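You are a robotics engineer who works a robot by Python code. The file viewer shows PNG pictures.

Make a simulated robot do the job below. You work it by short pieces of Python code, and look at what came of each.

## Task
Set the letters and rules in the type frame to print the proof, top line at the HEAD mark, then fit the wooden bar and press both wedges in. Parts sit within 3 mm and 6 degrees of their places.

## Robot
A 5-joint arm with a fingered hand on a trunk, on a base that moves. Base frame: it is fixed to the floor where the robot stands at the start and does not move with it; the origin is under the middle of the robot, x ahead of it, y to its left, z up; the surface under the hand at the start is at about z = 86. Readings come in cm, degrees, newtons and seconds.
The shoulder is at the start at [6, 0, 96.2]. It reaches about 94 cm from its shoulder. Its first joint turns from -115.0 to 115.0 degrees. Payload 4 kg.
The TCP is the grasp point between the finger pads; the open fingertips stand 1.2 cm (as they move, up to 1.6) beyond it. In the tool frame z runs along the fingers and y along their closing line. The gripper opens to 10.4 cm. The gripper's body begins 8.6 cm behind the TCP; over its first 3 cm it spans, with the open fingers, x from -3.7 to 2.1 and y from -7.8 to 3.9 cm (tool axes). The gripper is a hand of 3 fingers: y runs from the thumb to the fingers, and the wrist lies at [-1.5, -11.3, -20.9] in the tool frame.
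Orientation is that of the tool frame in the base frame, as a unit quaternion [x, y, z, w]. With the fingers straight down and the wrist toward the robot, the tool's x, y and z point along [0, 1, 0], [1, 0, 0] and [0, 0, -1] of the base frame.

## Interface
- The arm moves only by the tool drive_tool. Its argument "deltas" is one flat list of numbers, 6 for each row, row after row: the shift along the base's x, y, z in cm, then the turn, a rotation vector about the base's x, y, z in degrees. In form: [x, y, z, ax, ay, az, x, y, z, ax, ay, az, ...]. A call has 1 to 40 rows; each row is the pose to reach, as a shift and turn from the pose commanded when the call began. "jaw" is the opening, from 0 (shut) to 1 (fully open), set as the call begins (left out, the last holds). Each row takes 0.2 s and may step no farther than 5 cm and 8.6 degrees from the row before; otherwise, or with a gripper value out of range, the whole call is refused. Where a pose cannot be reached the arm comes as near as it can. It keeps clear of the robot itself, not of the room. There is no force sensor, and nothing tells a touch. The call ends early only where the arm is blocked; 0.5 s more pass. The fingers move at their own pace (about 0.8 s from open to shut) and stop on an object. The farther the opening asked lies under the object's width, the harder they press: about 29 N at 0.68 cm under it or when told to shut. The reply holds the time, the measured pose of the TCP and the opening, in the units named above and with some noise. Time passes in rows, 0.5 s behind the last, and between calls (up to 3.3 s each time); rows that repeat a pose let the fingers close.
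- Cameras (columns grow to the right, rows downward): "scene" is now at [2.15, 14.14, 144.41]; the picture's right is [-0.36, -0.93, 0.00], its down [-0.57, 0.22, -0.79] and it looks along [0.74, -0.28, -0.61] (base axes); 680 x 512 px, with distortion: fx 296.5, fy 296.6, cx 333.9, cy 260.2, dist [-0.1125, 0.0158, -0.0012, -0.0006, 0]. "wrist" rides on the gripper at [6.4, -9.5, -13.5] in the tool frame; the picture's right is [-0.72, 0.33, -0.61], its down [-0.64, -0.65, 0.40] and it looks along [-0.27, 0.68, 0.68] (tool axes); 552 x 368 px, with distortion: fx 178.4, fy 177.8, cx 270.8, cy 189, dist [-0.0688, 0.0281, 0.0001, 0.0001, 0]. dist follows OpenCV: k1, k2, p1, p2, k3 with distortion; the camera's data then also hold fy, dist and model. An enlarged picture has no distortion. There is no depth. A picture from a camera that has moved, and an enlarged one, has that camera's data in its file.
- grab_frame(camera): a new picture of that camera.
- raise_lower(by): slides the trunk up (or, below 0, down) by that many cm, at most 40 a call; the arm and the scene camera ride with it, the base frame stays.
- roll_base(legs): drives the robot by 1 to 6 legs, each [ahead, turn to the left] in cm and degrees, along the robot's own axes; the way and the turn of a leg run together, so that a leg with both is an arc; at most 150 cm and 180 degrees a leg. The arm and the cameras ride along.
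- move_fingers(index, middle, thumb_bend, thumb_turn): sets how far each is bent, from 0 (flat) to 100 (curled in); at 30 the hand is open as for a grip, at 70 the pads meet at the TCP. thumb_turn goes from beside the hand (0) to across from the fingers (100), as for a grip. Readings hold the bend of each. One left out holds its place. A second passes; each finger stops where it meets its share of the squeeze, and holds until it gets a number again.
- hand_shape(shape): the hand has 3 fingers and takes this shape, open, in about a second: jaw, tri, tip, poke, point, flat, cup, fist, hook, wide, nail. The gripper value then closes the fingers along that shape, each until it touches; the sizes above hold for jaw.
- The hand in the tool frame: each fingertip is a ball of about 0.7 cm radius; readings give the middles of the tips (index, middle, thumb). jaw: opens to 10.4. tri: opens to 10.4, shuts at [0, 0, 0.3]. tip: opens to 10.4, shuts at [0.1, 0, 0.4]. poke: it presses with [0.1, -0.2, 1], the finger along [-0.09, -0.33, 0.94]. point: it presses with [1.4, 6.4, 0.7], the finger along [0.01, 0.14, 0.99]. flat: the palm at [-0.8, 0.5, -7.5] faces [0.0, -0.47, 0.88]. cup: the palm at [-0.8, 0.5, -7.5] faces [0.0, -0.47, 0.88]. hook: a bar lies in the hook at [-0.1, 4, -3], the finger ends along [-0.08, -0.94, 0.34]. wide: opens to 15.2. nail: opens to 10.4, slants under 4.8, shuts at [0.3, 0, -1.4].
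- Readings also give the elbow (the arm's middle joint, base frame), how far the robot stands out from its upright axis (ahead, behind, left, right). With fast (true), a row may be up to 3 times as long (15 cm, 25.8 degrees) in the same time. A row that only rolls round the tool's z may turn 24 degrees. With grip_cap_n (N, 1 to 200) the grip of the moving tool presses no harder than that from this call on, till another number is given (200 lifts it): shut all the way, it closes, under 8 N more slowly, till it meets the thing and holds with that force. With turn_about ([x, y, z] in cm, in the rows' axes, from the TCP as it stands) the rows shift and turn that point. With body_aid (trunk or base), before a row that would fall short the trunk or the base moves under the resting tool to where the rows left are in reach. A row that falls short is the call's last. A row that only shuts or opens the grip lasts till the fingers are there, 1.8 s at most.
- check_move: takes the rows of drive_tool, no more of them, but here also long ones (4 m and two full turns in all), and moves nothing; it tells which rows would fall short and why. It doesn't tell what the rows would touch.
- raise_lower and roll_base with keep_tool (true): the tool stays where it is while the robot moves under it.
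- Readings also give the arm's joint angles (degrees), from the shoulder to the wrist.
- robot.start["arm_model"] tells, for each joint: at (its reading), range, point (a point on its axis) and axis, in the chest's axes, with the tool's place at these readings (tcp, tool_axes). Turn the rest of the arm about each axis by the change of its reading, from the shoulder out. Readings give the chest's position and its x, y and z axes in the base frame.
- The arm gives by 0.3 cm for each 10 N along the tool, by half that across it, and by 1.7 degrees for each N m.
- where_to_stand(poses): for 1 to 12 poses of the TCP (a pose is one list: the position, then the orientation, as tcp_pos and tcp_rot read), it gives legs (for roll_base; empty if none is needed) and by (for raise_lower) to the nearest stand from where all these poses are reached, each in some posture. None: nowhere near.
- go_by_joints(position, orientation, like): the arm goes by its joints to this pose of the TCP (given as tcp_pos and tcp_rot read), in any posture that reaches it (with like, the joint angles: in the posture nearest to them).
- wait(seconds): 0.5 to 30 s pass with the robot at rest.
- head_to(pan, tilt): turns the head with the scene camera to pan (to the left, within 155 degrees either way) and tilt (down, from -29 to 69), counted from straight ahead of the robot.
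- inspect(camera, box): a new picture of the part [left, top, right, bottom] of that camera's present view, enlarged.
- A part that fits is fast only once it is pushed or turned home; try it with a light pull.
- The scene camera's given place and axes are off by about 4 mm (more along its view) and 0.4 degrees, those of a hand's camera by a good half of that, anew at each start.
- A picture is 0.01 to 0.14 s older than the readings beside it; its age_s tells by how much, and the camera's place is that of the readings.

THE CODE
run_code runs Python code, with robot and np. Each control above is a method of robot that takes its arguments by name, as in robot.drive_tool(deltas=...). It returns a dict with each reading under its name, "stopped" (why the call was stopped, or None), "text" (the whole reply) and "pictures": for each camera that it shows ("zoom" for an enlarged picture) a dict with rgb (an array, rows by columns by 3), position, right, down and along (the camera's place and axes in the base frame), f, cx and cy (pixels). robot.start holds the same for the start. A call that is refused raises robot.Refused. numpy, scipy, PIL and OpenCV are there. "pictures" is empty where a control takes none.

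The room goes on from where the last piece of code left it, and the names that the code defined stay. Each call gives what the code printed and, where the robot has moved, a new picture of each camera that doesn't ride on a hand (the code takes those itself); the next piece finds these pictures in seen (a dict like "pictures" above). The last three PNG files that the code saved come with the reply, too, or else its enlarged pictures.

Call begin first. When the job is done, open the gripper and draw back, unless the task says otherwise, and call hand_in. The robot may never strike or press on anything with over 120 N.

Request:
begin()

```text
The code runs in /workdir/runs/start0.
t: 0.0
tcp_pos: [57.92, -34.46, 101.92]
tcp_rot: [0.886, 0.465, -0.002, 0.001]
grip_width: 10.37
shape: jaw
bend: [30.0, 30.0, 30.0, 97.0]
fingertips: [[0.59, 5.73, 0.33], [-1.07, 5.92, 0.5], [-0.02, -5.93, 0.22]]
joint angles: [35.0, 20.8, 0.0, 81.2, 0.0, 41.0, -0.5]
elbow: [18.78, -8.83, 126.51]
trunk travel left (down, up): [-47.5, 51.5]
robot x, y, heading: [0.01, -0.3, 0.2]
stands out: [64.2, 28.6, 32.6, 40.5]
chest position: [0.0, -0.12, 96.14]
chest axes: [[1.0, 0.0, 0.0], [0.0, 1.0, 0.0], [0.0, 0.0, 1.0]]
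head pan, tilt: [-21.1, 37.9]
at 0 s; pictures: scene
```

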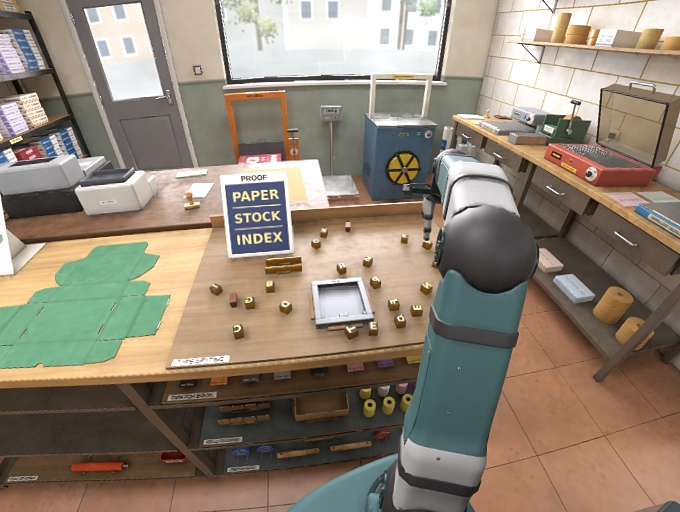

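```python
import json
from PIL import Image
print({k:(v if k!='pictures' else list(v)) for k,v in robot.start.items()})
def save(p,name): Image.fromarray(p['rgb']).save(name)
r=robot.inspect(camera='scene',box=[190,160,460,360]); print(r['text']); z0=r['pictures']['zoom']; save(z0,'a.png')
r=robot.inspect(camera='scene',box=[295,260,395,345]); z1=r['pictures']['zoom']; save(z1,'b.png')
r=robot.grab_frame(camera='wrist'); print(r['text']); save(r['pictures']['wrist'],'c.png')
print({k:v for k,v in z0.items() if k!='rgb'})
```

```text
{'stopped': None, 'text': 't: 0.0\ntcp_pos: [57.92, -34.46, 101.92]\ntcp_rot: [0.886, 0.465, -0.002, 0.001]\ngrip_width: 10.37\nshape: jaw\nbend: [30.0, 30.0, 30.0, 97.0]\nfingertips: [[0.59, 5.73, 0.33], [-1.07, 5.92, 0.5], [-0.02, -5.93, 0.22]]\njoint angles: [35.0, 20.8, 0.0, 81.2, 0.0, 41.0, -0.5]\nelbow: [18.78, -8.83, 126.51]\ntrunk travel left (down, up): [-47.5, 51.5]\nrobot x, y, heading: [0.01, -0.3, 0.2]\nstands out: [64.2, 28.6, 32.6, 40.5]\nchest position: [0.0, -0.12, 96.14]\nchest axes: [[1.0, 0.0, 0.0], [0.0, 1.0, 0.0], [0.0, 0.0, 1.0]]\nhead pan, tilt: [-21.1, 37.9]', 't': 0.0, 'tcp_pos': [57.92, -34.46, 101.92], 'tcp_rot': [0.886, 0.465, -0.002, 0.001], 'grip_width': 10.37, 'shape': 'jaw', 'bend': [30.0, 30.0, 30.0, 97.0], 'fingertips': [[0.59, 5.73, 0.33], [-1.07, 5.92, 0.5], [-0.02, -5.93, 0.22]], 'joint angles': [35.0, 20.8, 0.0, 81.2, 0.0, 41.0, -0.5], 'elbow': [18.78, -8.83, 126.51], 'trunk travel left (down, up)': [-47.5, 51.5], 'robot x, y, heading': [0.01, -0.3, 0.2], 'stands out': [64.2, 28.6, 32.6, 40.5], 'chest position': [0.0, -0.12, 96.14], 'chest axes': [[1.0, 0.0, 0.0], [0.0, 1.0, 0.0], [0.0, 0.0, 1.0]], 'head pan, tilt': [-21.1, 37.9], 'pictures': ['scene', 'wrist'], 'arm_model': {'at': [34.99, 20.79, 0.0, 81.22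, 0.0, 40.98, -0.5], 'range': [[-112.0, 112.0], [-18.0, 155.0], [0.0, 0.0], [2.0, 147.0], [0.0, 0.0], [-115.0, 115.0], [-172.0, 172.0]], 'point': [[6.0, 0.0, -9.99], [6.0, 0.0, 0.01], [8.96, -2.07, 9.52], [18.73, -8.91, 30.41], [28.46, -15.72, 31.7], [47.78, -29.24, 26.68], [51.23, -31.66, 21.09]], 'axis': [[0.0, 0.0, -1.0], [0.5734, 0.8193, 0.0], [0.0, 0.0, 0.0], [0.5734, 0.8193, 0.0], [0.0, 0.0, 0.0], [0.5734, 0.8193, 0.0], [0.4931, -0.3451, -0.7986]], 'slides': [False, False, False, False, False, False, False], 'tcp': [57.92, -34.53, 5.76], 'tool_axes': [[0.5677, 0.8232, -0.0052], [0.8232, -0.5677, 0.0001], [-0.0029, -0.0043, -1.0]]}}
2.42 times; it has an f, cx and cy of its own
taken
{'position': array([  2.15,  14.14, 144.41]), 'right': array([-0.3601, -0.9329,  0.    ]), 'down': array([-0.5727,  0.221 , -0.7894]), 'along': array([ 0.7365, -0.2842, -0.6138]), 'f': 718.1, 'cx': 363.1, 'cy': 256.5, 'age_s': 0.086}
at 0 s; pictures: a.png, b.png, c.png
```

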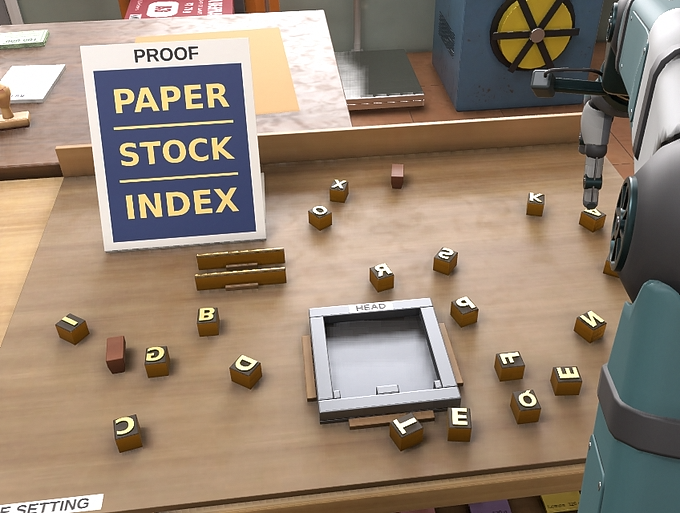

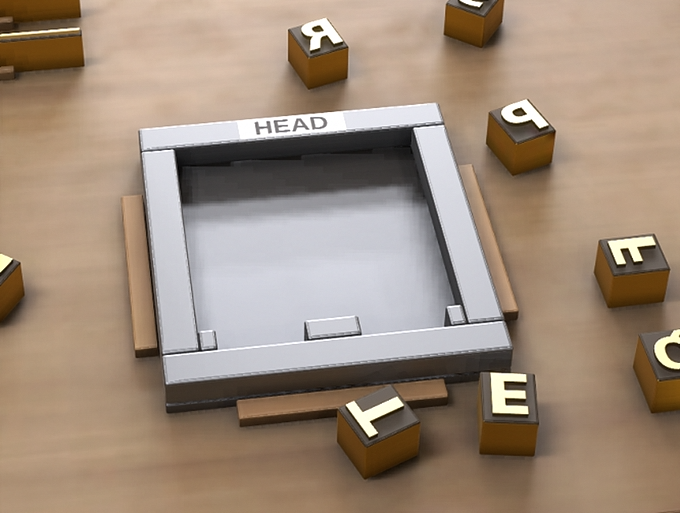

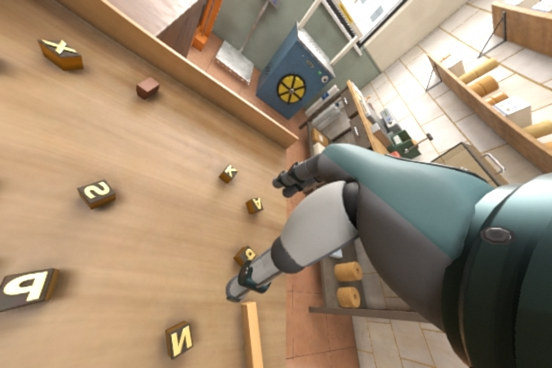

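```python
import time, cv2
from scipy.spatial.transform import Rotation as Rot
np.set_printoptions(precision=2,suppress=True,linewidth=150)
def Kof(p):
    K=np.array([[p['f'],0,p['cx']],[0,p.get('fy',p['f']),p['cy']],[0,0,1.]])
    d=np.array(p['dist'],float) if 'dist' in p else np.zeros(5)
    return K,d
def Rof(p): return np.array([p['right'],p['down'],p['along']],float)
def proj(p,P):
    P=np.asarray(P,float); sh=P.shape[:-1]
    c=(P.reshape(-1,3)-p['position'])@Rof(p).T
    K,d=Kof(p); x=c[:,0]/c[:,2]; y=c[:,1]/c[:,2]; r2=x*x+y*y
    k=1+d[0]*r2+d[1]*r2**2+d[4]*r2**3
    xd=x*k+2*d[2]*x*y+d[3]*(r2+2*x*x); yd=y*k+d[2]*(r2+2*y*y)+2*d[3]*x*y
    uv=np.stack([K[0,0]*xd+K[0,2],K[1,1]*yd+K[1,2]],-1)
    uv[c[:,2]<=0]=-1e4
    return uv.reshape(sh+(2,))
def ray(p,uv):
    K,d=Kof(p); uv=np.asarray(uv,float).reshape(-1,1,2)
    n=cv2.undistortPointsIter(uv,K,d,None,None,(cv2.TERM_CRITERIA_COUNT,50,0)).reshape(-1,2)
    v=np.c_[n,np.ones(len(n))]@Rof(p)
    return v/np.linalg.norm(v,axis=1,keepdims=True)
def onz(p,uv,z):
    v=ray(p,uv); o=np.array(p['position'],float)
    return o+v*((z-o[2])/v[:,2])[:,None]
def ortho(p,c,half,z,s=10,yaw=0,grid=None):
    # up in picture = direction yaw; s px per cm
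    hx,hy=half if hasattr(half,'__len__') else (half,half)
    H=int(2*hx*s);W=int(2*hy*s)
    a=(H/2-np.arange(H)-.5)/s; b=(W/2-np.arange(W)-.5)/s
    A,B=np.meshgrid(a,b,indexing='ij'); cy,sy=np.cos(np.radians(yaw)),np.sin(np.radians(yaw))
    P=np.stack([c[0]+A*cy-B*sy,c[1]+A*sy+B*cy,np.full_like(A,z)],-1)
    uv=proj(p,P).astype(np.float32)
    im=cv2.remap(np.ascontiguousarray(p['rgb']),uv[...,0],uv[...,1],cv2.INTER_CUBIC)
    return im
def sv(im,name): Image.fromarray(im).save(name)
p=robot.start['pictures']['scene']
print({k:v for k,v in p.items() if k!='rgb'})
print(onz(p,[[167,369],[420,350],[0,382],[212,228],[420,212]],86))
print('frame',onz(z1,[[140,129],[438,103],[511,349],[164,384]],88))
print('frame low',onz(z1,[[511,373],[166,412]],86))
sv(ortho(p,[60,0],(70,90),86,s=5),'a.png')
```

```text
{'position': array([  2.15,  14.14, 144.41]), 'right': array([-0.36, -0.93,  0.  ]), 'down': array([-0.57,  0.22, -0.79]), 'along': array([ 0.74, -0.28, -0.61]), 'f': 296.5, 'cx': 333.9, 'cy': 260.2, 'fy': 296.6, 'dist': array([-0.11,  0.02, -0.  , -0.  ,  0.  ]), 'model': 'radial', 'age_s': 0.086}
[[ 48.38  36.72  86.  ]
 [ 32.94 -19.39  86.  ]
 [ 56.73  77.    86.  ]
 [107.62  23.3   86.  ]
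 [ 89.61 -57.66  86.  ]]
frame [[ 62.84  -2.52  88.  ]
 [ 59.42 -16.58  88.  ]
 [ 44.28 -12.76  88.  ]
 [ 47.71   1.29  88.  ]]
frame low [[ 44.58 -13.1   86.  ]
 [ 47.89   1.22  86.  ]]
at 0 s; pictures: a.png
```

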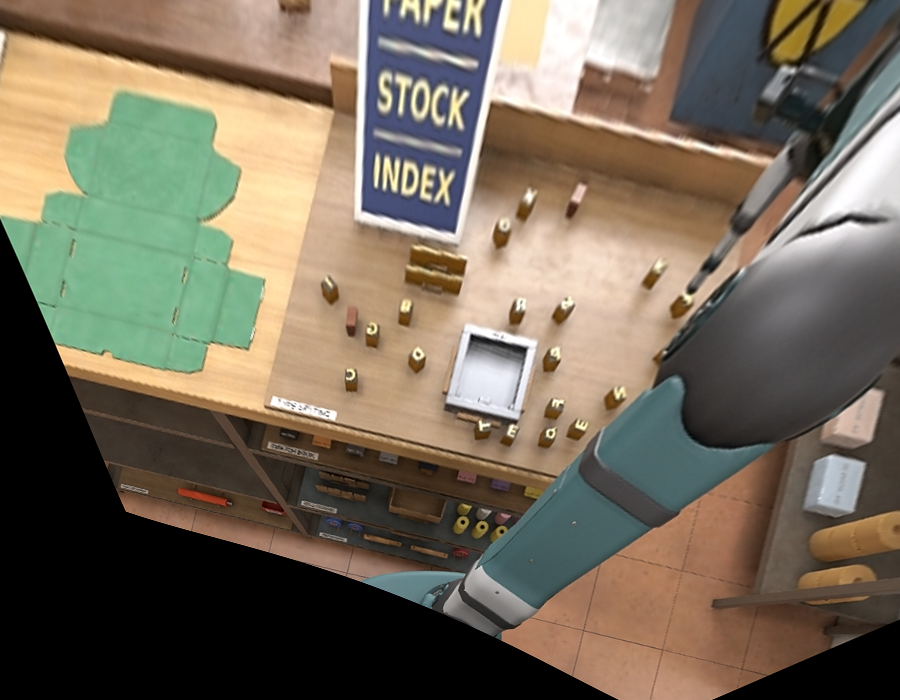

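```python
AM=robot.start['arm_model']; JI=[0,1,3,5,6]
def fk_chest(q):
    R=np.eye(3); t=np.zeros(3)
    for i in JI:
        ax=np.array(AM['axis'][i]); ax=ax/np.linalg.norm(ax); pt=np.array(AM['point'][i])
        Ri=Rot.from_rotvec(ax*np.radians(q[i]-AM['at'][i])).as_matrix()
        t=t+R@(pt-Ri@pt); R=R@Ri
    return R@np.array(AM['tcp'])+t, R@np.array(AM['tool_axes']).T
q0=list(AM['at']); q0[0]=0; q0[6]=0
print(fk_chest(q0))
T0=np.array(AM['tool_axes']).T
print('roll axis in tool',T0.T@np.array(AM['axis'][6]), 'wrist',T0.T@(np.array(AM['point'][5])-AM['tcp']), T0.T@(np.array(AM['point'][6])-AM['tcp']))
S=dict(robot.start)
def upd(r):
    global S
    if 'tcp_pos' in r: S=r
    if r.get('stopped'): print('STOPPED:',r['stopped'])
    return r
def cur(): return np.array(S['tcp_pos']),Rot.from_quat(S['tcp_rot'])
def Rz(a): return Rot.from_euler('z',a,degrees=True)
r=upd(robot.raise_lower(by=15)); print(r['text'])
P,R=cur(); sh=np.array([6,-0.1,0])
rows=[]
for a in np.linspace(0,-40,11)[1:]:
    rows+=list(Rz(a).apply(P-sh)+sh-P)+[0,0,a]
r=upd(robot.drive_tool(deltas=[float(x) for x in rows])); print(r['text'])
r=upd(robot.head_to(pan=-21,tilt=52))
```

```text
(array([68.35,  1.51,  5.77]), array([[ 0.,  1.,  0.],
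       [ 1., -0.,  0.],
       [ 0.,  0., -1.]]))
roll axis in tool [-0.   0.6  0.8] wrist [ -1.51 -11.35 -20.91] [ -1.52  -7.13 -15.32]
t: 2.4
tcp_pos: [57.84, -34.48, 116.84]
tcp_rot: [0.886, 0.465, -0.002, 0.001]
grip_width: 10.37
shape: jaw
bend: [30.0, 30.0, 30.0, 97.0]
fingertips: [[0.59, 5.73, 0.33], [-1.07, 5.92, 0.5], [-0.02, -5.93, 0.22]]
joint angles: [35.0, 20.8, 0.0, 81.3, 0.0, 41.0, -0.5]
elbow: [18.68, -9.18, 141.93]
trunk travel left (down, up): [-62.5, 36.5]
robot x, y, heading: [0.01, -0.3, 0.2]
stands out: [64.2, 28.6, 32.6, 40.4]
chest position: [-0.02, 0.07, 111.15]
chest axes: [[1.0, 0.0, 0.0], [0.0, 1.0, -0.0001], [0.0, 0.0001, 1.0]]
head pan, tilt: [-21.1, 37.9]
t: 4.9
tcp_pos: [23.48, -59.85, 116.76]
tcp_rot: [0.991, 0.134, -0.002, -0.001]
grip_width: 10.37
shape: jaw
bend: [30.0, 30.0, 30.0, 97.0]
fingertips: [[0.59, 5.73, 0.33], [-1.07, 5.92, 0.5], [-0.02, -5.93, 0.22]]
joint angles: [74.9, 20.8, 0.0, 81.2, 0.0, 41.2, -0.4]
elbow: [10.06, -14.8, 141.62]
joints allow a turn about the tool's z of: [0.0, 0.0]
trunk travel left (down, up): [-62.5, 36.5]
robot x, y, heading: [0.01, -0.3, 0.2]
stands out: [28.8, 28.6, 32.6, 67.6]
chest position: [-0.02, 0.07, 111.15]
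chest axes: [[1.0, 0.0, 0.0], [0.0, 1.0, 0.0], [0.0, 0.0, 1.0]]
head pan, tilt: [-21.1, 37.9]
at 6 s; pictures: scene
```

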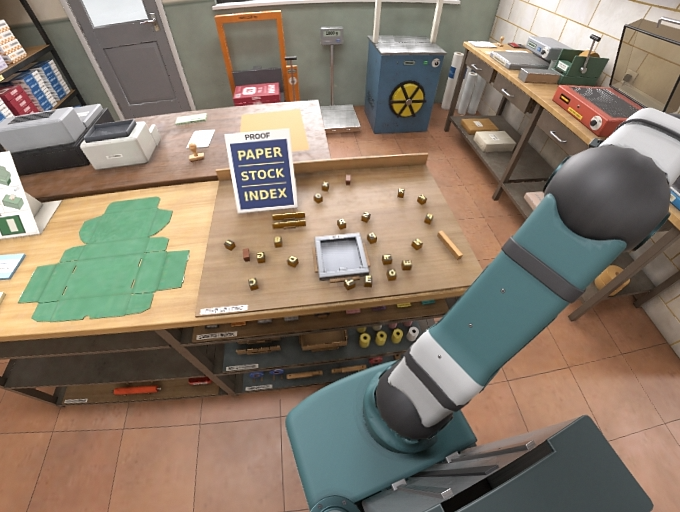

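```python
def zoom(cam,box):
    return robot.inspect(camera=cam,box=[int(round(b)) for b in box])['pictures']['zoom']
def tiles(x0,y0,x1,y1,w=112,h=84,cam='scene'):
    nx=int(np.ceil((x1-x0-w)/(w-10)))+1; ny=int(np.ceil((y1-y0-h)/(h-10)))+1
    return [zoom(cam,[x,y,x+w,y+h]) for x in np.linspace(x0,x1-w,nx) for y in np.linspace(y0,y1-h,ny)]
def mosaic(ps,c,half,z,s=10,yaw=0):
    hx,hy=half if hasattr(half,'__len__') else (half,half)
    H=int(2*hx*s);W=int(2*hy*s)
    a=(H/2-np.arange(H)-.5)/s; b=(W/2-np.arange(W)-.5)/s
    A,B=np.meshgrid(a,b,indexing='ij'); cy,sy=np.cos(np.radians(yaw)),np.sin(np.radians(yaw))
    P=np.stack([c[0]+A*cy-B*sy,c[1]+A*sy+B*cy,np.full_like(A,z)],-1)
    out=np.zeros((H,W,3),np.uint8); best=np.zeros((H,W))
    for p in ps:
        uv=proj(p,P).astype(np.float32); h,w=p['rgb'].shape[:2]
        m=np.minimum(np.minimum(uv[...,0],w-1-uv[...,0]),np.minimum(uv[...,1],h-1-uv[...,1]))
        im=cv2.remap(np.ascontiguousarray(p['rgb']),uv[...,0],uv[...,1],cv2.INTER_CUBIC)
        k=m>best; out[k]=im[k]; best[k]=m[k]
    return out
T1=tiles(205,160,480,305)
print(len(T1), {k:v for k,v in T1[0].items() if k!='rgb'})
sv(mosaic(T1,[63,-10],(30,42),88.2,s=18,yaw=-15),'a.png')
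zf=zoom('scene',[295,222,395,297]); save(zf,'b.png')
```

```text
6 {'position': array([  1.09,  14.56, 157.34]), 'right': array([-0.36, -0.93, -0.  ]), 'down': array([-0.74,  0.28, -0.62]), 'along': array([ 0.58, -0.22, -0.79]), 'f': 1732.3, 'cx': 778.6, 'cy': 606.1, 'age_s': 0.085}
at 6 s; pictures: a.png, b.png
```

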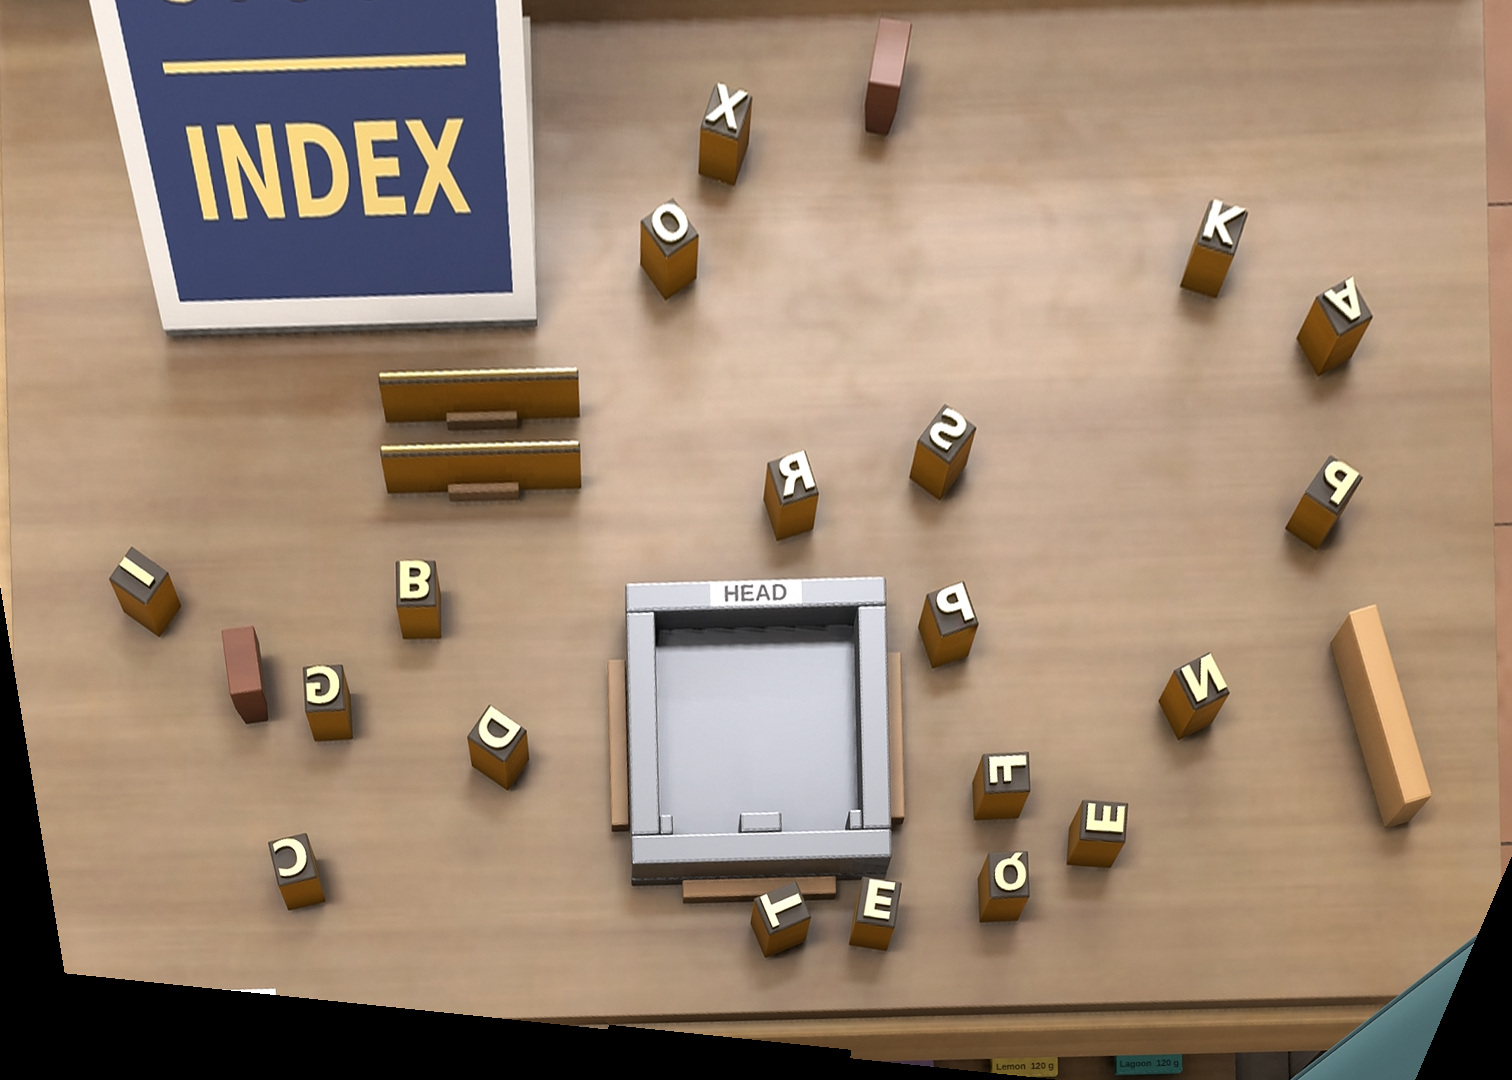

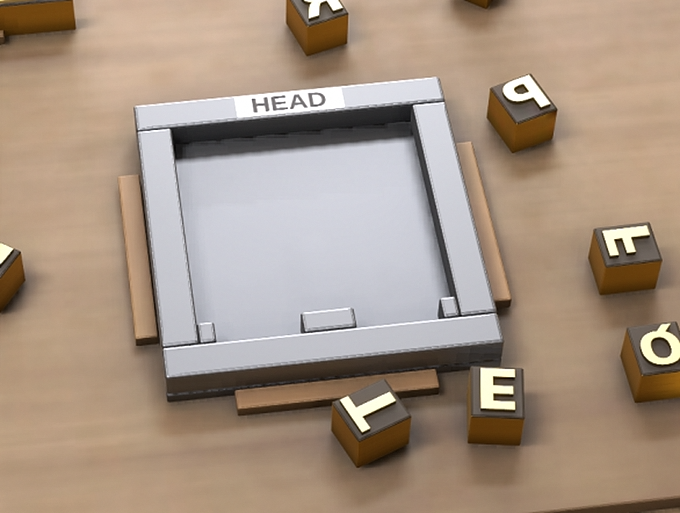

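```python
t0=time.time()
def hold(jaw=None,n=1,**k):
    kw=dict(deltas=[0.0]*6*n,**k)
    if jaw is not None: kw['jaw']=float(jaw)
    return upd(robot.drive_tool(**kw))
for shp in ['jaw','tri','tip','nail']:
    r=upd(robot.hand_shape(shape=shp)); print(shp,r['grip_width'],r['bend'],r['fingertips'])
    for j in [0.6,0.45,0.35,0.25,0.15,0.05]:
        r=hold(j,2); print('  ',j,r['grip_width'],r['bend'],r['fingertips'],r['tcp_pos'], list(r['pictures']))
print(time.time()-t0, S['t'])
```

```text
jaw 10.37 [30.0, 30.0, 30.0, 97.0] [[0.59, 5.73, 0.33], [-1.07, 5.92, 0.5], [-0.02, -5.93, 0.22]]
   0.6 6.09 [46.0, 46.0, 47.0, 99.0] [[0.61, 3.76, 0.44], [-1.09, 3.86, 0.4], [0.06, -3.93, 0.37]] [23.43, -59.87, 116.77] []
   0.45 4.76 [53.0, 52.0, 51.0, 100.0] [[0.6, 2.98, 0.42], [-1.15, 3.02, 0.29], [0.06, -3.14, 0.32]] [23.43, -59.87, 116.77] []
   0.35 3.67 [56.0, 56.0, 55.0, 100.0] [[0.56, 2.53, 0.4], [-1.11, 2.5, 0.39], [0.05, -2.57, 0.34]] [23.43, -59.87, 116.77] []
   0.25 2.33 [60.0, 60.0, 61.0, 100.0] [[0.68, 2.06, 0.39], [-1.13, 2.01, 0.45], [-0.03, -2.12, 0.22]] [23.43, -59.87, 116.77] []
   0.15 1.33 [64.0, 64.0, 66.0, 100.0] [[0.58, 1.49, 0.4], [-1.14, 1.52, 0.44], [-0.03, -1.6, 0.29]] [23.43, -59.87, 116.77] []
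   0.05 0.56 [69.0, 68.0, 68.0, 100.0] [[0.58, 0.93, 0.23], [-1.11, 0.88, 0.37], [-0.04, -0.96, 0.18]] [23.43, -59.87, 116.77] []
tri 9.57 [32.0, 31.0, 34.0, 98.0] [[0.95, 5.81, 0.3], [-0.87, 5.7, 0.43], [0.0, -5.81, 0.22]]
   0.6 6.14 [46.0, 46.0, 46.0, 100.0] [[0.89, 3.83, 0.43], [-0.92, 3.73, 0.49], [-0.01, -3.87, 0.31]] [23.43, -59.87, 116.77] []
   0.45 4.59 [52.0, 52.0, 53.0, 100.0] [[0.87, 3.01, 0.33], [-0.92, 3.01, 0.33], [0.05, -3.03, 0.3]] [23.43, -59.87, 116.77] []
   0.35 3.68 [56.0, 56.0, 56.0, 100.0] [[0.9, 2.46, 0.38], [-0.92, 2.51, 0.34], [0.0, -2.61, 0.35]] [23.43, -59.87, 116.77] []
   0.25 2.62 [60.0, 60.0, 60.0, 100.0] [[0.93, 2.0, 0.44], [-0.84, 2.02, 0.35], [-0.02, -2.03, 0.26]] [23.43, -59.87, 116.77] []
   0.15 1.54 [64.0, 65.0, 64.0, 100.0] [[0.79, 1.43, 0.44], [-0.94, 1.33, 0.3], [0.03, -1.15, 0.16]] [23.43, -59.87, 116.77] []
   0.05 0.47 [68.0, 68.0, 68.0, 100.0] [[0.85, 0.91, 0.42], [-0.88, 0.98, 0.44], [0.0, -0.95, 0.3]] [23.43, -59.87, 116.77] []
tip 9.42 [31.0, 91.0, 33.0, 97.0] [[0.13, 5.85, 0.28], [-0.91, -0.5, -4.44], [0.01, -5.85, 0.26]]
   0.6 6.13 [46.0, 93.0, 48.0, 100.0] [[0.03, 3.83, 0.35], [-0.92, -0.38, -4.67], [0.06, -3.79, 0.25]] [23.43, -59.87, 116.77] []
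   0.45 4.41 [52.0, 93.0, 54.0, 100.0] [[-0.03, 3.03, 0.46], [-0.92, -0.38, -4.67], [0.03, -3.1, 0.43]] [23.43, -59.87, 116.77] []
   0.35 3.46 [56.0, 93.0, 55.0, 100.0] [[0.06, 2.45, 0.46], [-0.92, -0.38, -4.67], [0.07, -2.62, 0.3]] [23.43, -59.87, 116.77] []
   0.25 2.52 [60.0, 93.0, 62.0, 100.0] [[-0.02, 1.88, 0.42], [-0.92, -0.38, -4.67], [-0.1, -2.02, 0.29]] [23.43, -59.87, 116.77] []
   0.15 1.34 [66.0, 93.0, 65.0, 100.0] [[0.06, 1.28, 0.27], [-0.95, -0.4, -4.86], [-0.04, -1.35, 0.33]] [23.43, -59.87, 116.77] []
   0.05 0.35 [67.0, 93.0, 69.0, 100.0] [[0.11, 1.06, 0.42], [-0.95, -0.4, -4.86], [-0.02, -1.02, 0.32]] [23.43, -59.87, 116.77] []
nail 9.81 [31.0, 93.0, 33.0, 98.0] [[-0.07, 5.72, 0.32], [-0.89, -0.43, -4.68], [-0.02, -5.9, 0.17]]
   0.6 6.23 [49.0, 93.0, 38.0, 100.0] [[-0.03, 3.82, -0.3], [-0.89, -0.43, -4.68], [-0.01, -3.89, -0.45]] [23.43, -59.87, 116.77] []
   0.45 4.61 [61.0, 93.0, 39.0, 100.0] [[0.09, 2.99, -1.34], [-0.89, -0.43, -4.68], [0.1, -3.1, -1.51]] [23.43, -59.87, 116.77] []
   0.35 3.63 [67.0, 93.0, 47.0, 100.0] [[0.22, 2.53, -1.44], [-0.89, -0.43, -4.68], [0.11, -2.54, -1.56]] [23.43, -59.87, 116.77] []
   0.25 2.61 [71.0, 93.0, 50.0, 100.0] [[0.19, 2.02, -1.28], [-0.89, -0.43, -4.68], [0.23, -2.06, -1.52]] [23.43, -59.87, 116.77] []
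   0.15 1.66 [73.0, 93.0, 50.0, 100.0] [[0.31, 1.54, -1.41], [-0.89, -0.43, -4.68], [0.19, -1.61, -1.5]] [23.43, -59.87, 116.77] []
   0.05 0.56 [75.0, 93.0, 50.0, 100.0] [[0.31, 1.03, -1.4], [-0.89, -0.43, -4.68], [0.23, -0.99, -1.53]] [23.43, -59.87, 116.77] []
17.77647304534912 39.4
at 39 s; pictures: scene
```

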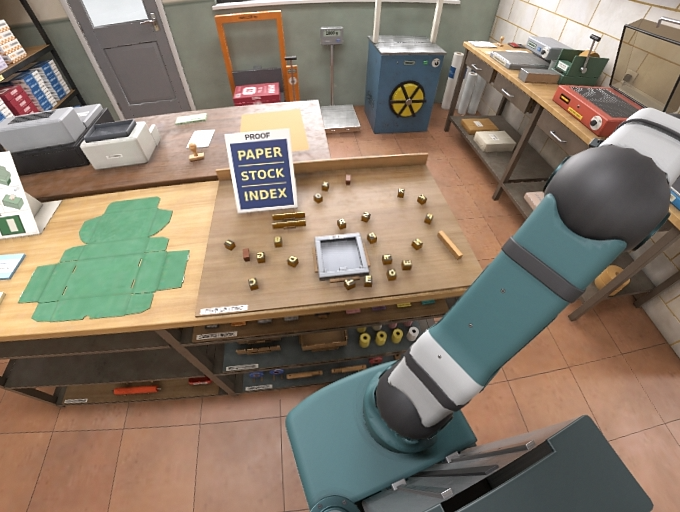

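```python
def grab(cam='scene'): return robot.grab_frame(camera=cam)['pictures'][cam]
upd(robot.hand_shape(shape='tri'))
ims=[]
for pan,tilt in [(60,65),(-90,60),(-170+20,60),(130,55)]:
    upd(robot.head_to(pan=pan,tilt=tilt)); ims.append(grab())
sv(np.vstack([np.hstack([ims[0]['rgb'],ims[1]['rgb']]),np.hstack([ims[3]['rgb'],ims[2]['rgb']])]),'a.png')
upd(robot.head_to(pan=-21,tilt=69)); ims.append(grab())
sv(mosaic(ims,[0,0],(170,200),0,s=2.5,yaw=-14),'b.png')
print(S['text'])
```

```text
t: 53.7
tcp_pos: [23.43, -59.87, 116.77]
tcp_rot: [0.991, 0.134, -0.002, -0.001]
grip_width: 9.83
shape: tri
bend: [30.0, 30.0, 33.0, 97.0]
fingertips: [[0.91, 5.79, 0.23], [-0.85, 5.91, 0.32], [0.02, -6.07, 0.22]]
joint angles: [74.9, 20.8, 0.0, 81.2, 0.0, 41.2, -0.4]
elbow: [9.93, -14.96, 141.57]
trunk travel left (down, up): [-62.5, 36.5]
robot x, y, heading: [0.01, -0.3, 0.2]
stands out: [28.8, 28.6, 32.6, 67.6]
chest position: [-0.02, 0.06, 111.15]
chest axes: [[1.0, 0.0, 0.0], [0.0, 1.0, 0.0001], [0.0, -0.0001, 1.0]]
head pan, tilt: [-20.9, 68.8]
at 54 s; pictures: scene, a.png, b.png
```

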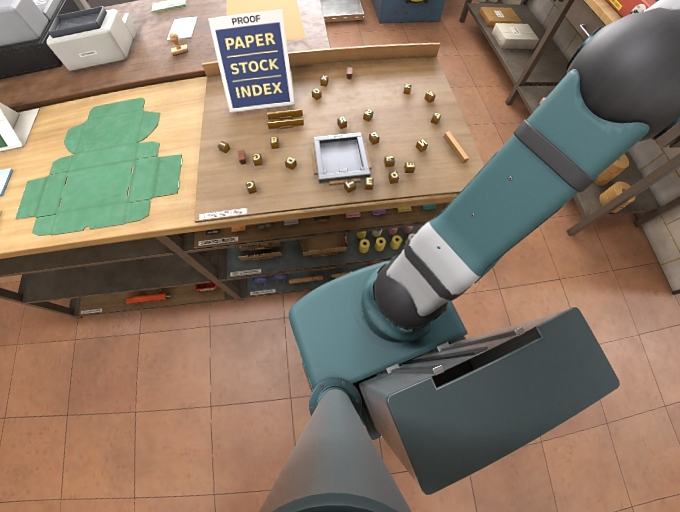

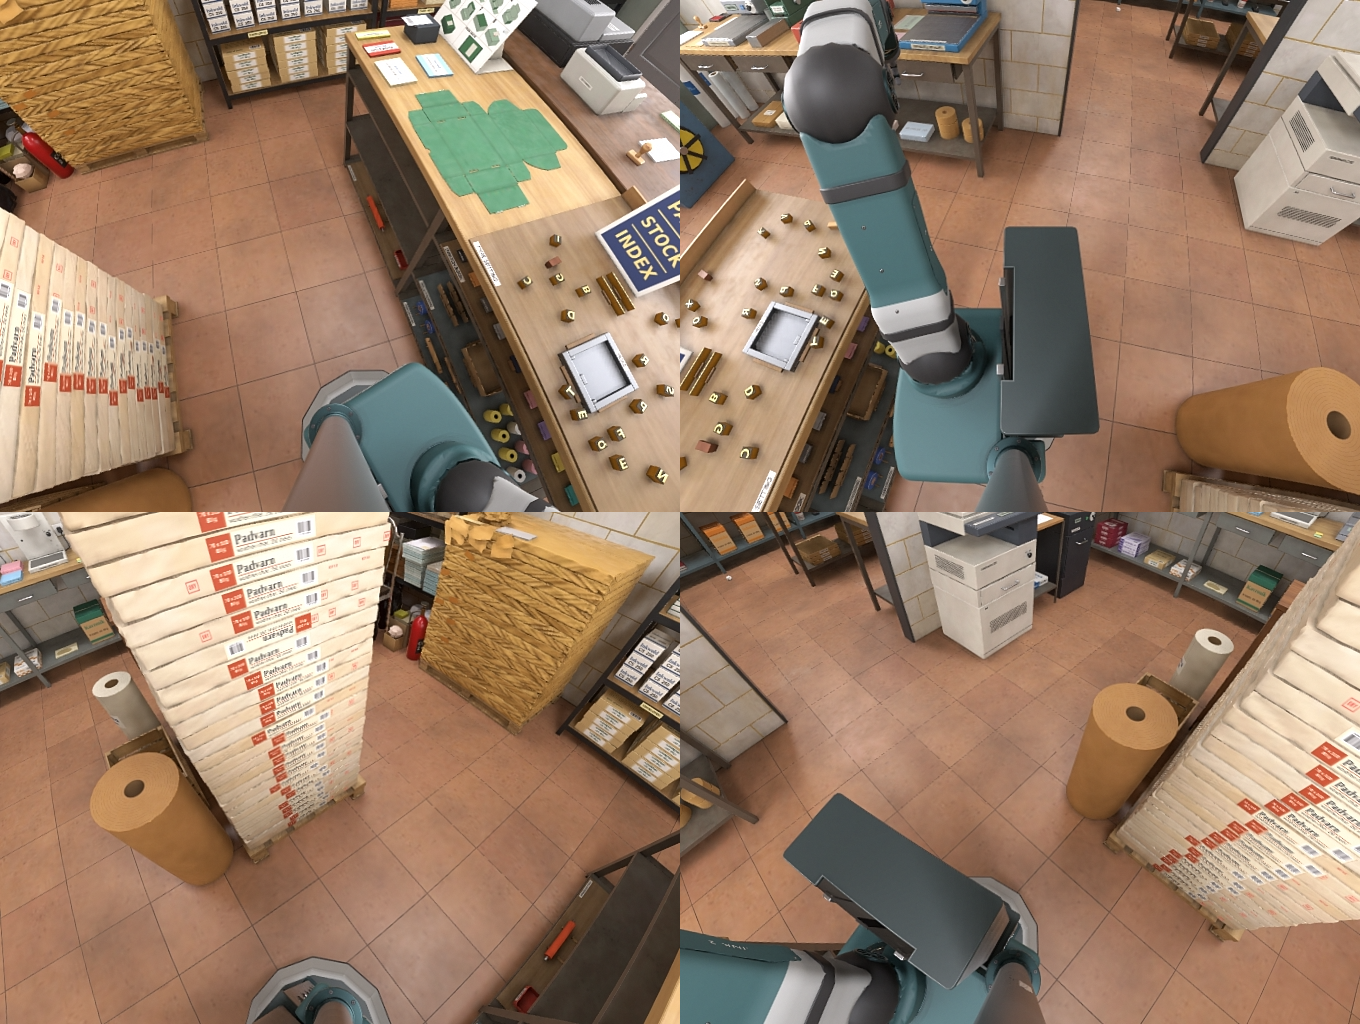

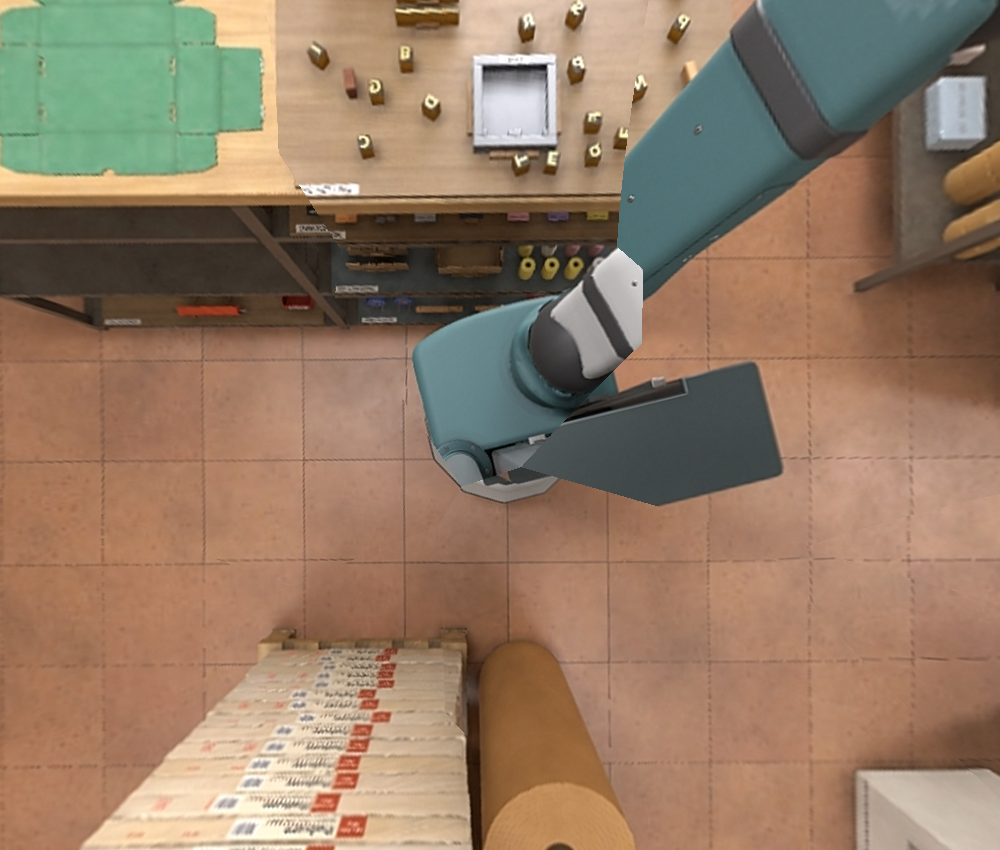

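```python
from scipy.optimize import brentq, least_squares
R0=Rot.from_matrix([[0,1,0],[1,0,0],[0,0,-1]])
AX=T0.T@np.array(AM['axis'][6]); AX/=np.linalg.norm(AX)
WR=T0.T@(np.array(AM['point'][5])-AM['tcp'])
print(AX*100,WR)
def wrap(a): return (np.asarray(a)+180)%360-180
def chest():
    A=np.array(S['chest axes']); return np.array(S['chest position']),np.degrees(np.arctan2(A[0][1],A[0][0]))
def shoulder():
    c,h=chest(); return c+Rz(h).apply([6,0,0])
def ori(yaw,phi=0,th=0): return Rz(yaw)*R0*Rot.from_euler('YX',[phi,th],degrees=True)
def unori(R):
    M=(R*R0.inv())  # Rz(yaw)*R0*Ry*Rx*R0^-1 = Rz(yaw) Rx(phi) Ry(th)
    y,p,t=M.as_euler('ZXY',degrees=True); return y,p,t
def resid(P,R,sh=None):
    sh=shoulder() if sh is None else sh
    W=P+R.apply(WR)-sh; d=W[:2]/np.linalg.norm(W[:2]); a=R.apply(AX)
    return d[0]*a[1]-d[1]*a[0]
def azim(P,sh=None):
    sh=shoulder() if sh is None else sh
    return np.degrees(np.arctan2(P[1]-sh[1],P[0]-sh[0]))
def yaw_for(P,phi=0,th=0,flip=False,sh=None):
    P=np.array(P,float); az=azim(P,sh)
    a=ori(0,phi,th).apply(AX); y0=az-np.degrees(np.arctan2(a[1],a[0]))+(180 if flip else 0)
    return float(wrap(brentq(lambda y:resid(P,ori(y,phi,th),sh),y0-30,y0+30)))
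def phi_for(P,yaw,th=0,sh=None):
    return brentq(lambda f:resid(np.array(P,float),ori(yaw,f,th),sh),-70,70)
LO=np.array([r[0] for r in AM['range']]);HI=np.array([r[1] for r in AM['range']])
def fk(q):
    c,h=chest(); p,R=fk_chest(q); return c+Rz(h).apply(p),Rz(h)*Rot.from_matrix(R)
def ik(P,R,q0=None,dz=0):
    q0=np.array(S['joint angles'] if q0 is None else q0,float)
    def f(x):
        q=np.zeros(7);q[JI]=x;p,Rq=fk(q); return np.r_[p+[0,0,dz]-P,(Rq*R.inv()).as_rotvec()*20]
    s=least_squares(f,q0[JI]); q=np.zeros(7);q[JI]=s.x
    return q,np.linalg.norm(s.fun),bool(np.all(q>=LO-1e-6)&np.all(q<=HI+1e-6))
CMD=None
def cmd():
    return CMD if CMD is not None else cur()
def follow(poses,jaw=None,check=False,**k):
    global CMD
    r=None
    for i in range(0,len(poses),40):
        P0,Rc=cmd(); rows=[]
        for P,R in poses[i:i+40]: rows+=list(P-P0)+list(np.degrees((R*Rc.inv()).as_rotvec()))
        kw=dict(deltas=[float(x) for x in rows],**k)
        if check: return robot.check_move(deltas=kw['deltas'])['text']
        if jaw is not None: kw['jaw']=float(jaw)
        r=upd(robot.drive_tool(**kw)); CMD=poses[i:i+40][-1]
        e=np.linalg.norm(cur()[0]-CMD[0])
        if r.get('stopped') or 'short' in r['text']:
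            print('SHORT/STOP',e,r['text']); CMD=None; raise RuntimeError('stopped')
    return r
def isflip(P=None,R=None):
    if P is None: P,R=cmd()
    a=R.apply(AX); d=(P+R.apply(WR)-shoulder()); return a[0]*d[0]+a[1]*d[1]<0
def path(P,phi=None,th=None,step=3.0,astep=5.0,polar=False):
    P0,Rc=cmd(); y0,f0,t0=unori(Rc); fl=isflip()
    P=np.array(P,float); phi=f0 if phi is None else phi; th=t0 if th is None else th
    y1=yaw_for(P,phi,th,fl); ang=np.degrees((ori(y1,phi,th)*Rc.inv()).magnitude())
    n=int(max(1,np.ceil(np.linalg.norm(P-P0)/step*(1.25 if polar else 1)),np.ceil(ang/astep)))
    sh=shoulder(); a0,a1=azim(P0),azim(P); r0,r1=np.linalg.norm((P0-sh)[:2]),np.linalg.norm((P-sh)[:2])
    out=[]
    for s in np.linspace(0,1,n+1)[1:]:
        p=P0+(P-P0)*s
        if polar:
            a=np.radians(a0+wrap(a1-a0)*s); rr=r0+(r1-r0)*s; p[:2]=sh[:2]+rr*np.array([np.cos(a),np.sin(a)])
        f=f0+(phi-f0)*s; t=t0+(th-t0)*s
        out.append((p,ori(yaw_for(p,f,t,fl),f,t)))
    return out
def go(P,phi=None,th=None,jaw=None,step=3.0,astep=5.0,polar=False,**k):
    return follow(path(P,phi,th,step,astep,polar),jaw,**k)
def st():
    P,R=cur(); print('tcp',P,'ypt',np.array(unori(R)),'grip',S['grip_width'],'q',S['joint angles'],'chest',S['chest position'],'base',S['robot x, y, heading'])
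st(); print(yaw_for(cur()[0]))
upd(robot.head_to(pan=-21,tilt=50))
go([53.6,-7.6,102],0,0,jaw=0.45,polar=True); st()
w=grab('wrist'); save(w,'a.png'); print({k:v for k,v in w.items() if k!='rgb'})
```

```text
[-0.   60.18 79.87] [ -1.51 -11.35 -20.91]
tcp [ 23.43 -59.87 116.77] ypt [-74.6   -0.21   0.14] grip 9.83 q [74.9, 20.8, 0.0, 81.2, 0.0, 41.2, -0.4] chest [-0.02, 0.06, 111.15] base [0.01, -0.3, 0.2]
-75.15249970708487
tcp [ 53.85  -7.64 102.13] ypt [-10.96   0.16   0.02] grip 4.69 q [10.8, 7.9, 0.0, 124.5, 0.0, 10.6, 0.2] chest [-0.02, 0.08, 111.15] base [0.01, -0.3, 0.2]
{'position': array([ 45.7 ,   0.37, 115.61]), 'right': array([ 0.18, -0.77,  0.61]), 'down': array([-0.76, -0.5 , -0.4 ]), 'along': array([ 0.62, -0.39, -0.68]), 'f': 178.4, 'cx': 270.8, 'cy': 189.0, 'fy': 177.8, 'dist': array([-0.07,  0.03,  0.  ,  0.  ,  0.  ]), 'model': 'radial', 'age_s': 0.115}
at 61 s; pictures: scene, a.png
```

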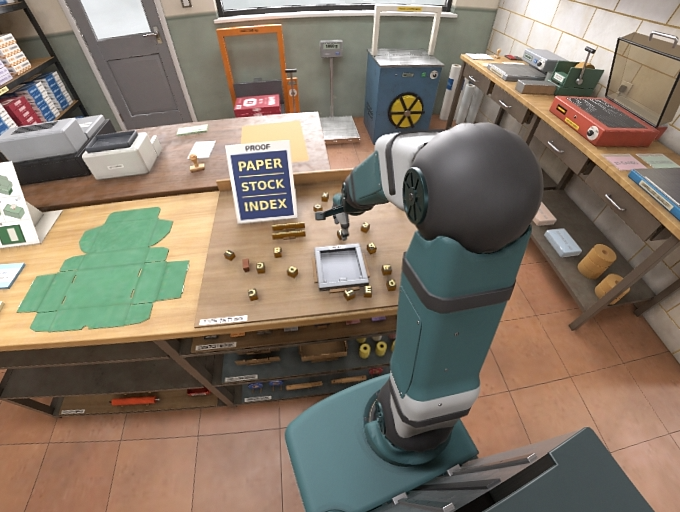

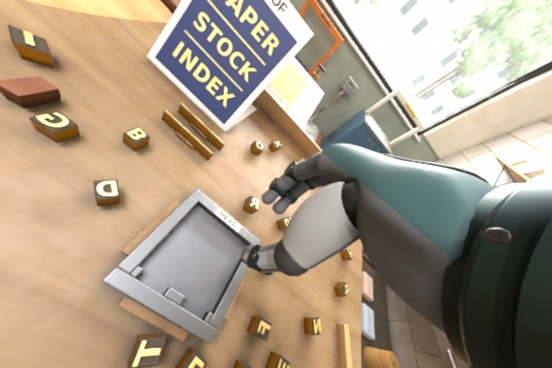

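```python
def zat(cam,P,wcm,base=None,minw=None):
    b=grab(cam) if base is None else base
    uv=proj(b,np.array(P,float)); d=np.dot(np.array(P)-b['position'],b['along'])
    H,W=b['rgb'].shape[:2]; w=max(wcm*b['f']/d,W/6 if minw is None else minw); h=w*H/W
    x=np.clip(uv[0]-w/2,0,W-w); y=np.clip(uv[1]-h/2,0,H-h)
    return zoom(cam,[x,y,x+w,y+h])
za=zoom('wrist',[70,175,320,350]); zb=zoom('wrist',[110,245,250,340]); zc=zoom('wrist',[140,90,250,165]); zd=zoom('wrist',[0,50,120,150])
print([z['rgb'].shape for z in (za,zb,zc,zd)])
def sheet(ims,cols=2,name='a.png',scale=1):
    ims=[i['rgb'] if isinstance(i,dict) else i for i in ims]
    if scale!=1: ims=[cv2.resize(i,None,fx=scale,fy=scale,interpolation=cv2.INTER_CUBIC if scale>1 else cv2.INTER_AREA) for i in ims]
    h=max(i.shape[0] for i in ims); w=max(i.shape[1] for i in ims); rows=-(-len(ims)//cols)
    o=np.zeros((rows*h,cols*w,3),np.uint8)
    for k,i in enumerate(ims): o[k//cols*h:k//cols*h+i.shape[0],k%cols*w:k%cols*w+i.shape[1]]=i
    sv(o,name)
sheet([za,zb,zc,zd])
zs=zat('scene',[53.6,-7.6,102],18); save(zs,'b.png')
def tips(S_=None):
    s=S if S_ is None else S_
    return np.array(s['tcp_pos'])+Rot.from_quat(s['tcp_rot']).apply(np.array(s['fingertips']))
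print(proj(zs,tips()))
```

```text
[(372, 552, 3), (372, 552, 3), (372, 552, 3), (372, 552, 3)]
[[305.73 216.24]
 [341.27 211.76]
 [351.02 309.04]]
at 61 s; pictures: a.png, b.png
```

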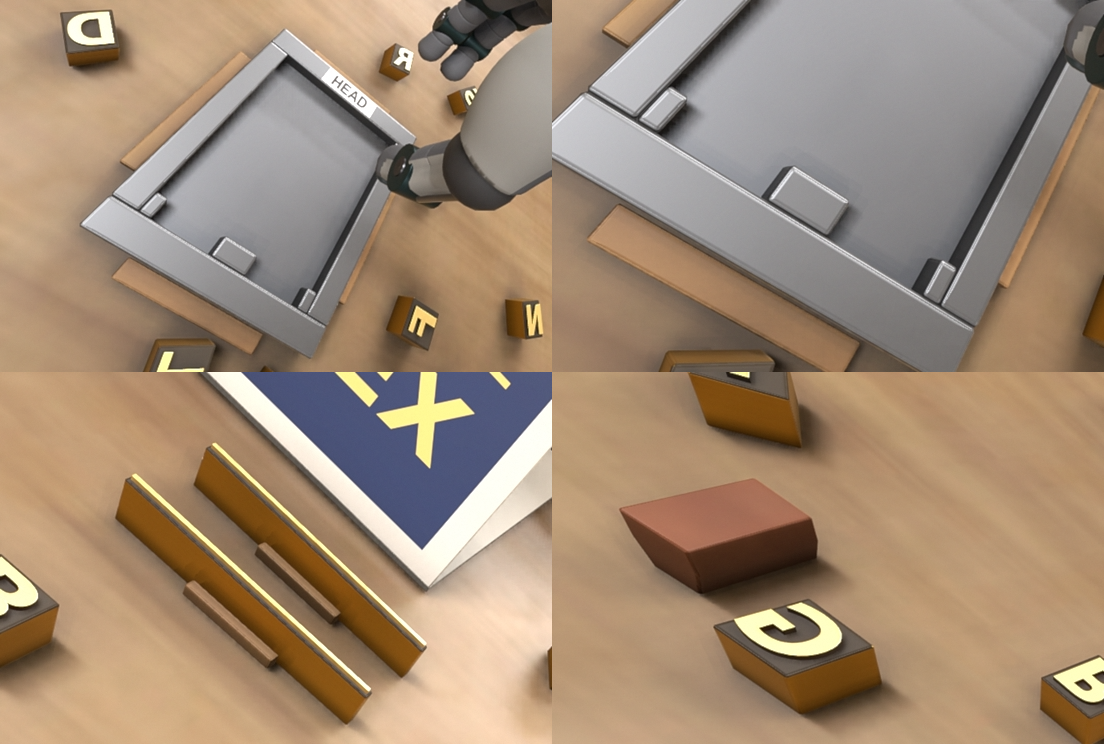

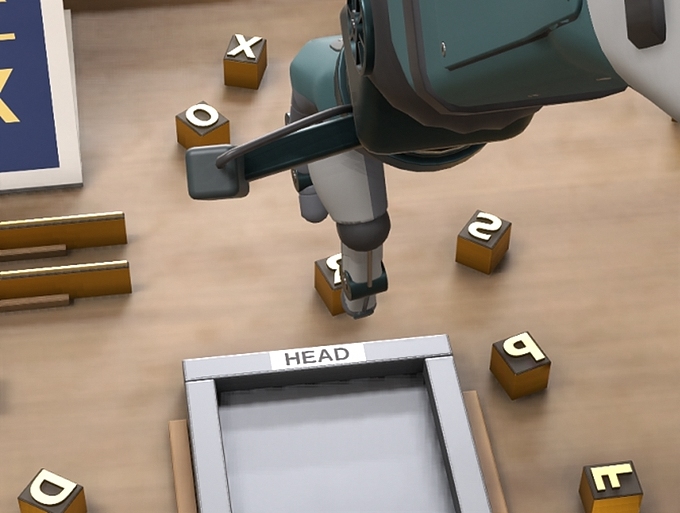

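```python
def tri(obs):
    A=np.zeros((3,3));b=np.zeros(3)
    for p,uv in obs:
        v=ray(p,uv)[0]; M=np.eye(3)-np.outer(v,v); A+=M; b+=M@p['position']
    X=np.linalg.solve(A,b)
    return X,[round(float(np.linalg.norm(np.cross(ray(p,uv)[0],X-p['position']))),2) for p,uv in obs]
for n,a,b,c in [('HL',(283,30),(136,105),(140,129)),('FL',(81,224),(164,376),(164,384)),('FR',(311,357),(501,339),(511,349)),('HR',(416,137),(439,77),(438,103))]:
    print(n,*tri([(za,a),(zf,b),(z1,c)]))
print('Dtop',*tri([(za,(61,12)),(T1[1],proj(T1[1],onz(T1[1],[0,0],88))[0])]) if False else '')
CAL=[]
def snap(cam,P,wcm):
    z=zat(cam,P,wcm); z['cam']=cam; z['tcp']=np.array(S['tcp_pos']); z['rot']=Rot.from_quat(S['tcp_rot']); return z
FC=np.array([53.6,-7.6,88])
for P,f,t in [([53.6,-7.6,102],0,0),([55,-12,96],0,0),([50,-14,97],20,0),([56,-6,97],-20,0),([50,-16,100],0,20),([46,-18,96],0,0),([42,-10,97],0,15),([44,-2,99],-25,10),([54,-20,100],25,20),([60,-14,104],0,25)]:
    go(P,f,t); upd(robot.wait(seconds=0.5)); CAL.append(snap('wrist',FC,24)); st()
sheet(CAL,4,scale=0.6)
```

```text
HL [59.75 -1.59 91.11] [0.22, 0.22, 0.18]
FL [46.18  1.79 90.05] [0.16, 0.12, 0.11]
FR [ 42.99 -11.83  89.83] [0.27, 0.24, 0.1]
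HR [ 57.91 -15.67  89.4 ] [0.37, 0.24, 0.13]
Dtop
tcp [ 53.86  -7.61 102.1 ] ypt [-10.96   0.07   0.09] grip 4.69 q [10.8, 8.0, 0.0, 124.5, 0.0, 10.6, 0.2] chest [-0.02, 0.08, 111.15] base [0.01, -0.3, 0.2]
tcp [ 55.31 -12.02  96.07] ypt [-15.37  -0.23  -0.11] grip 4.7 q [15.4, 18.2, 0.0, 122.9, 0.0, 1.8, 0.0] chest [-0.02, 0.08, 111.15] base [0.01, -0.3, 0.2]
tcp [ 50.32 -13.93  97.06] ypt [-45.88  19.89   0.02] grip 4.7 q [21.4, 10.3, 0.0, 136.3, 0.0, -8.0, 31.2] chest [-0.01, 0.07, 111.15] base [0.01, -0.3, 0.2]
tcp [56.28 -5.91 97.18] ypt [ 18.23 -20.07  -0.16] grip 4.7 q [6.2, 15.9, 0.0, 125.8, 0.0, -3.3, -31.1] chest [-0.02, 0.08, 111.15] base [0.01, -0.3, 0.2]
tcp [ 50.25 -15.87 100.04] ypt [-21.68  -0.03  20.06] grip 4.7 q [21.6, 16.6, 0.0, 111.5, 0.0, 34.8, 0.1] chest [-0.02, 0.08, 111.15] base [0.01, -0.3, 0.2]
tcp [ 46.11 -17.88  96.19] ypt [-26.15   0.04  -0.16] grip 4.7 q [26.0, 9.5, 0.0, 135.7, 0.0, -2.3, 0.2] chest [-0.02, 0.07, 111.15] base [0.01, -0.3, 0.2]
tcp [42.24 -9.84 97.23] ypt [-17.98   0.1   14.99] grip 4.7 q [17.6, 3.7, 0.0, 135.4, 0.0, 18.9, 0.4] chest [-0.02, 0.08, 111.15] base [0.01, -0.3, 0.2]
tcp [44.37 -2.03 99.14] ypt [ 38.94 -25.14   9.98] grip 4.7 q [0.8, -3.3, 0.0, 143.7, 0.0, 3.3, -45.8] chest [-0.02, 0.08, 111.15] base [0.01, -0.3, 0.2]
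tcp [ 54.41 -19.89 100.3 ] ypt [-81.16  25.09  20.19] grip 4.7 q [26.6, 15.6, 0.0, 118.2, 0.0, 16.3, 58.2] chest [-0.02, 0.07, 111.15] base [0.01, -0.3, 0.2]
Traceback (most recent call last):
  File "code9", line 15, in <module>
    go(P,f,t); upd(robot.wait(seconds=0.5)); CAL.append(snap('wrist',FC,24)); st()
    ~~^^^^^^^
  File "code7", line 72, in go
    return follow(path(P,phi,th,step,astep,polar),jaw,**k)
  File "code7", line 49, in follow
    r=upd(robot.drive_tool(**kw)); CMD=poses[i:i+40][-1]
          ~~~~~~~~~~~~~~~~^^^^^^
Refused: row 15 steps farther than a row can; nothing moved
at 86 s; pictures: scene, 094_zoom.png, 098_zoom.png, 102_zoom.png
```

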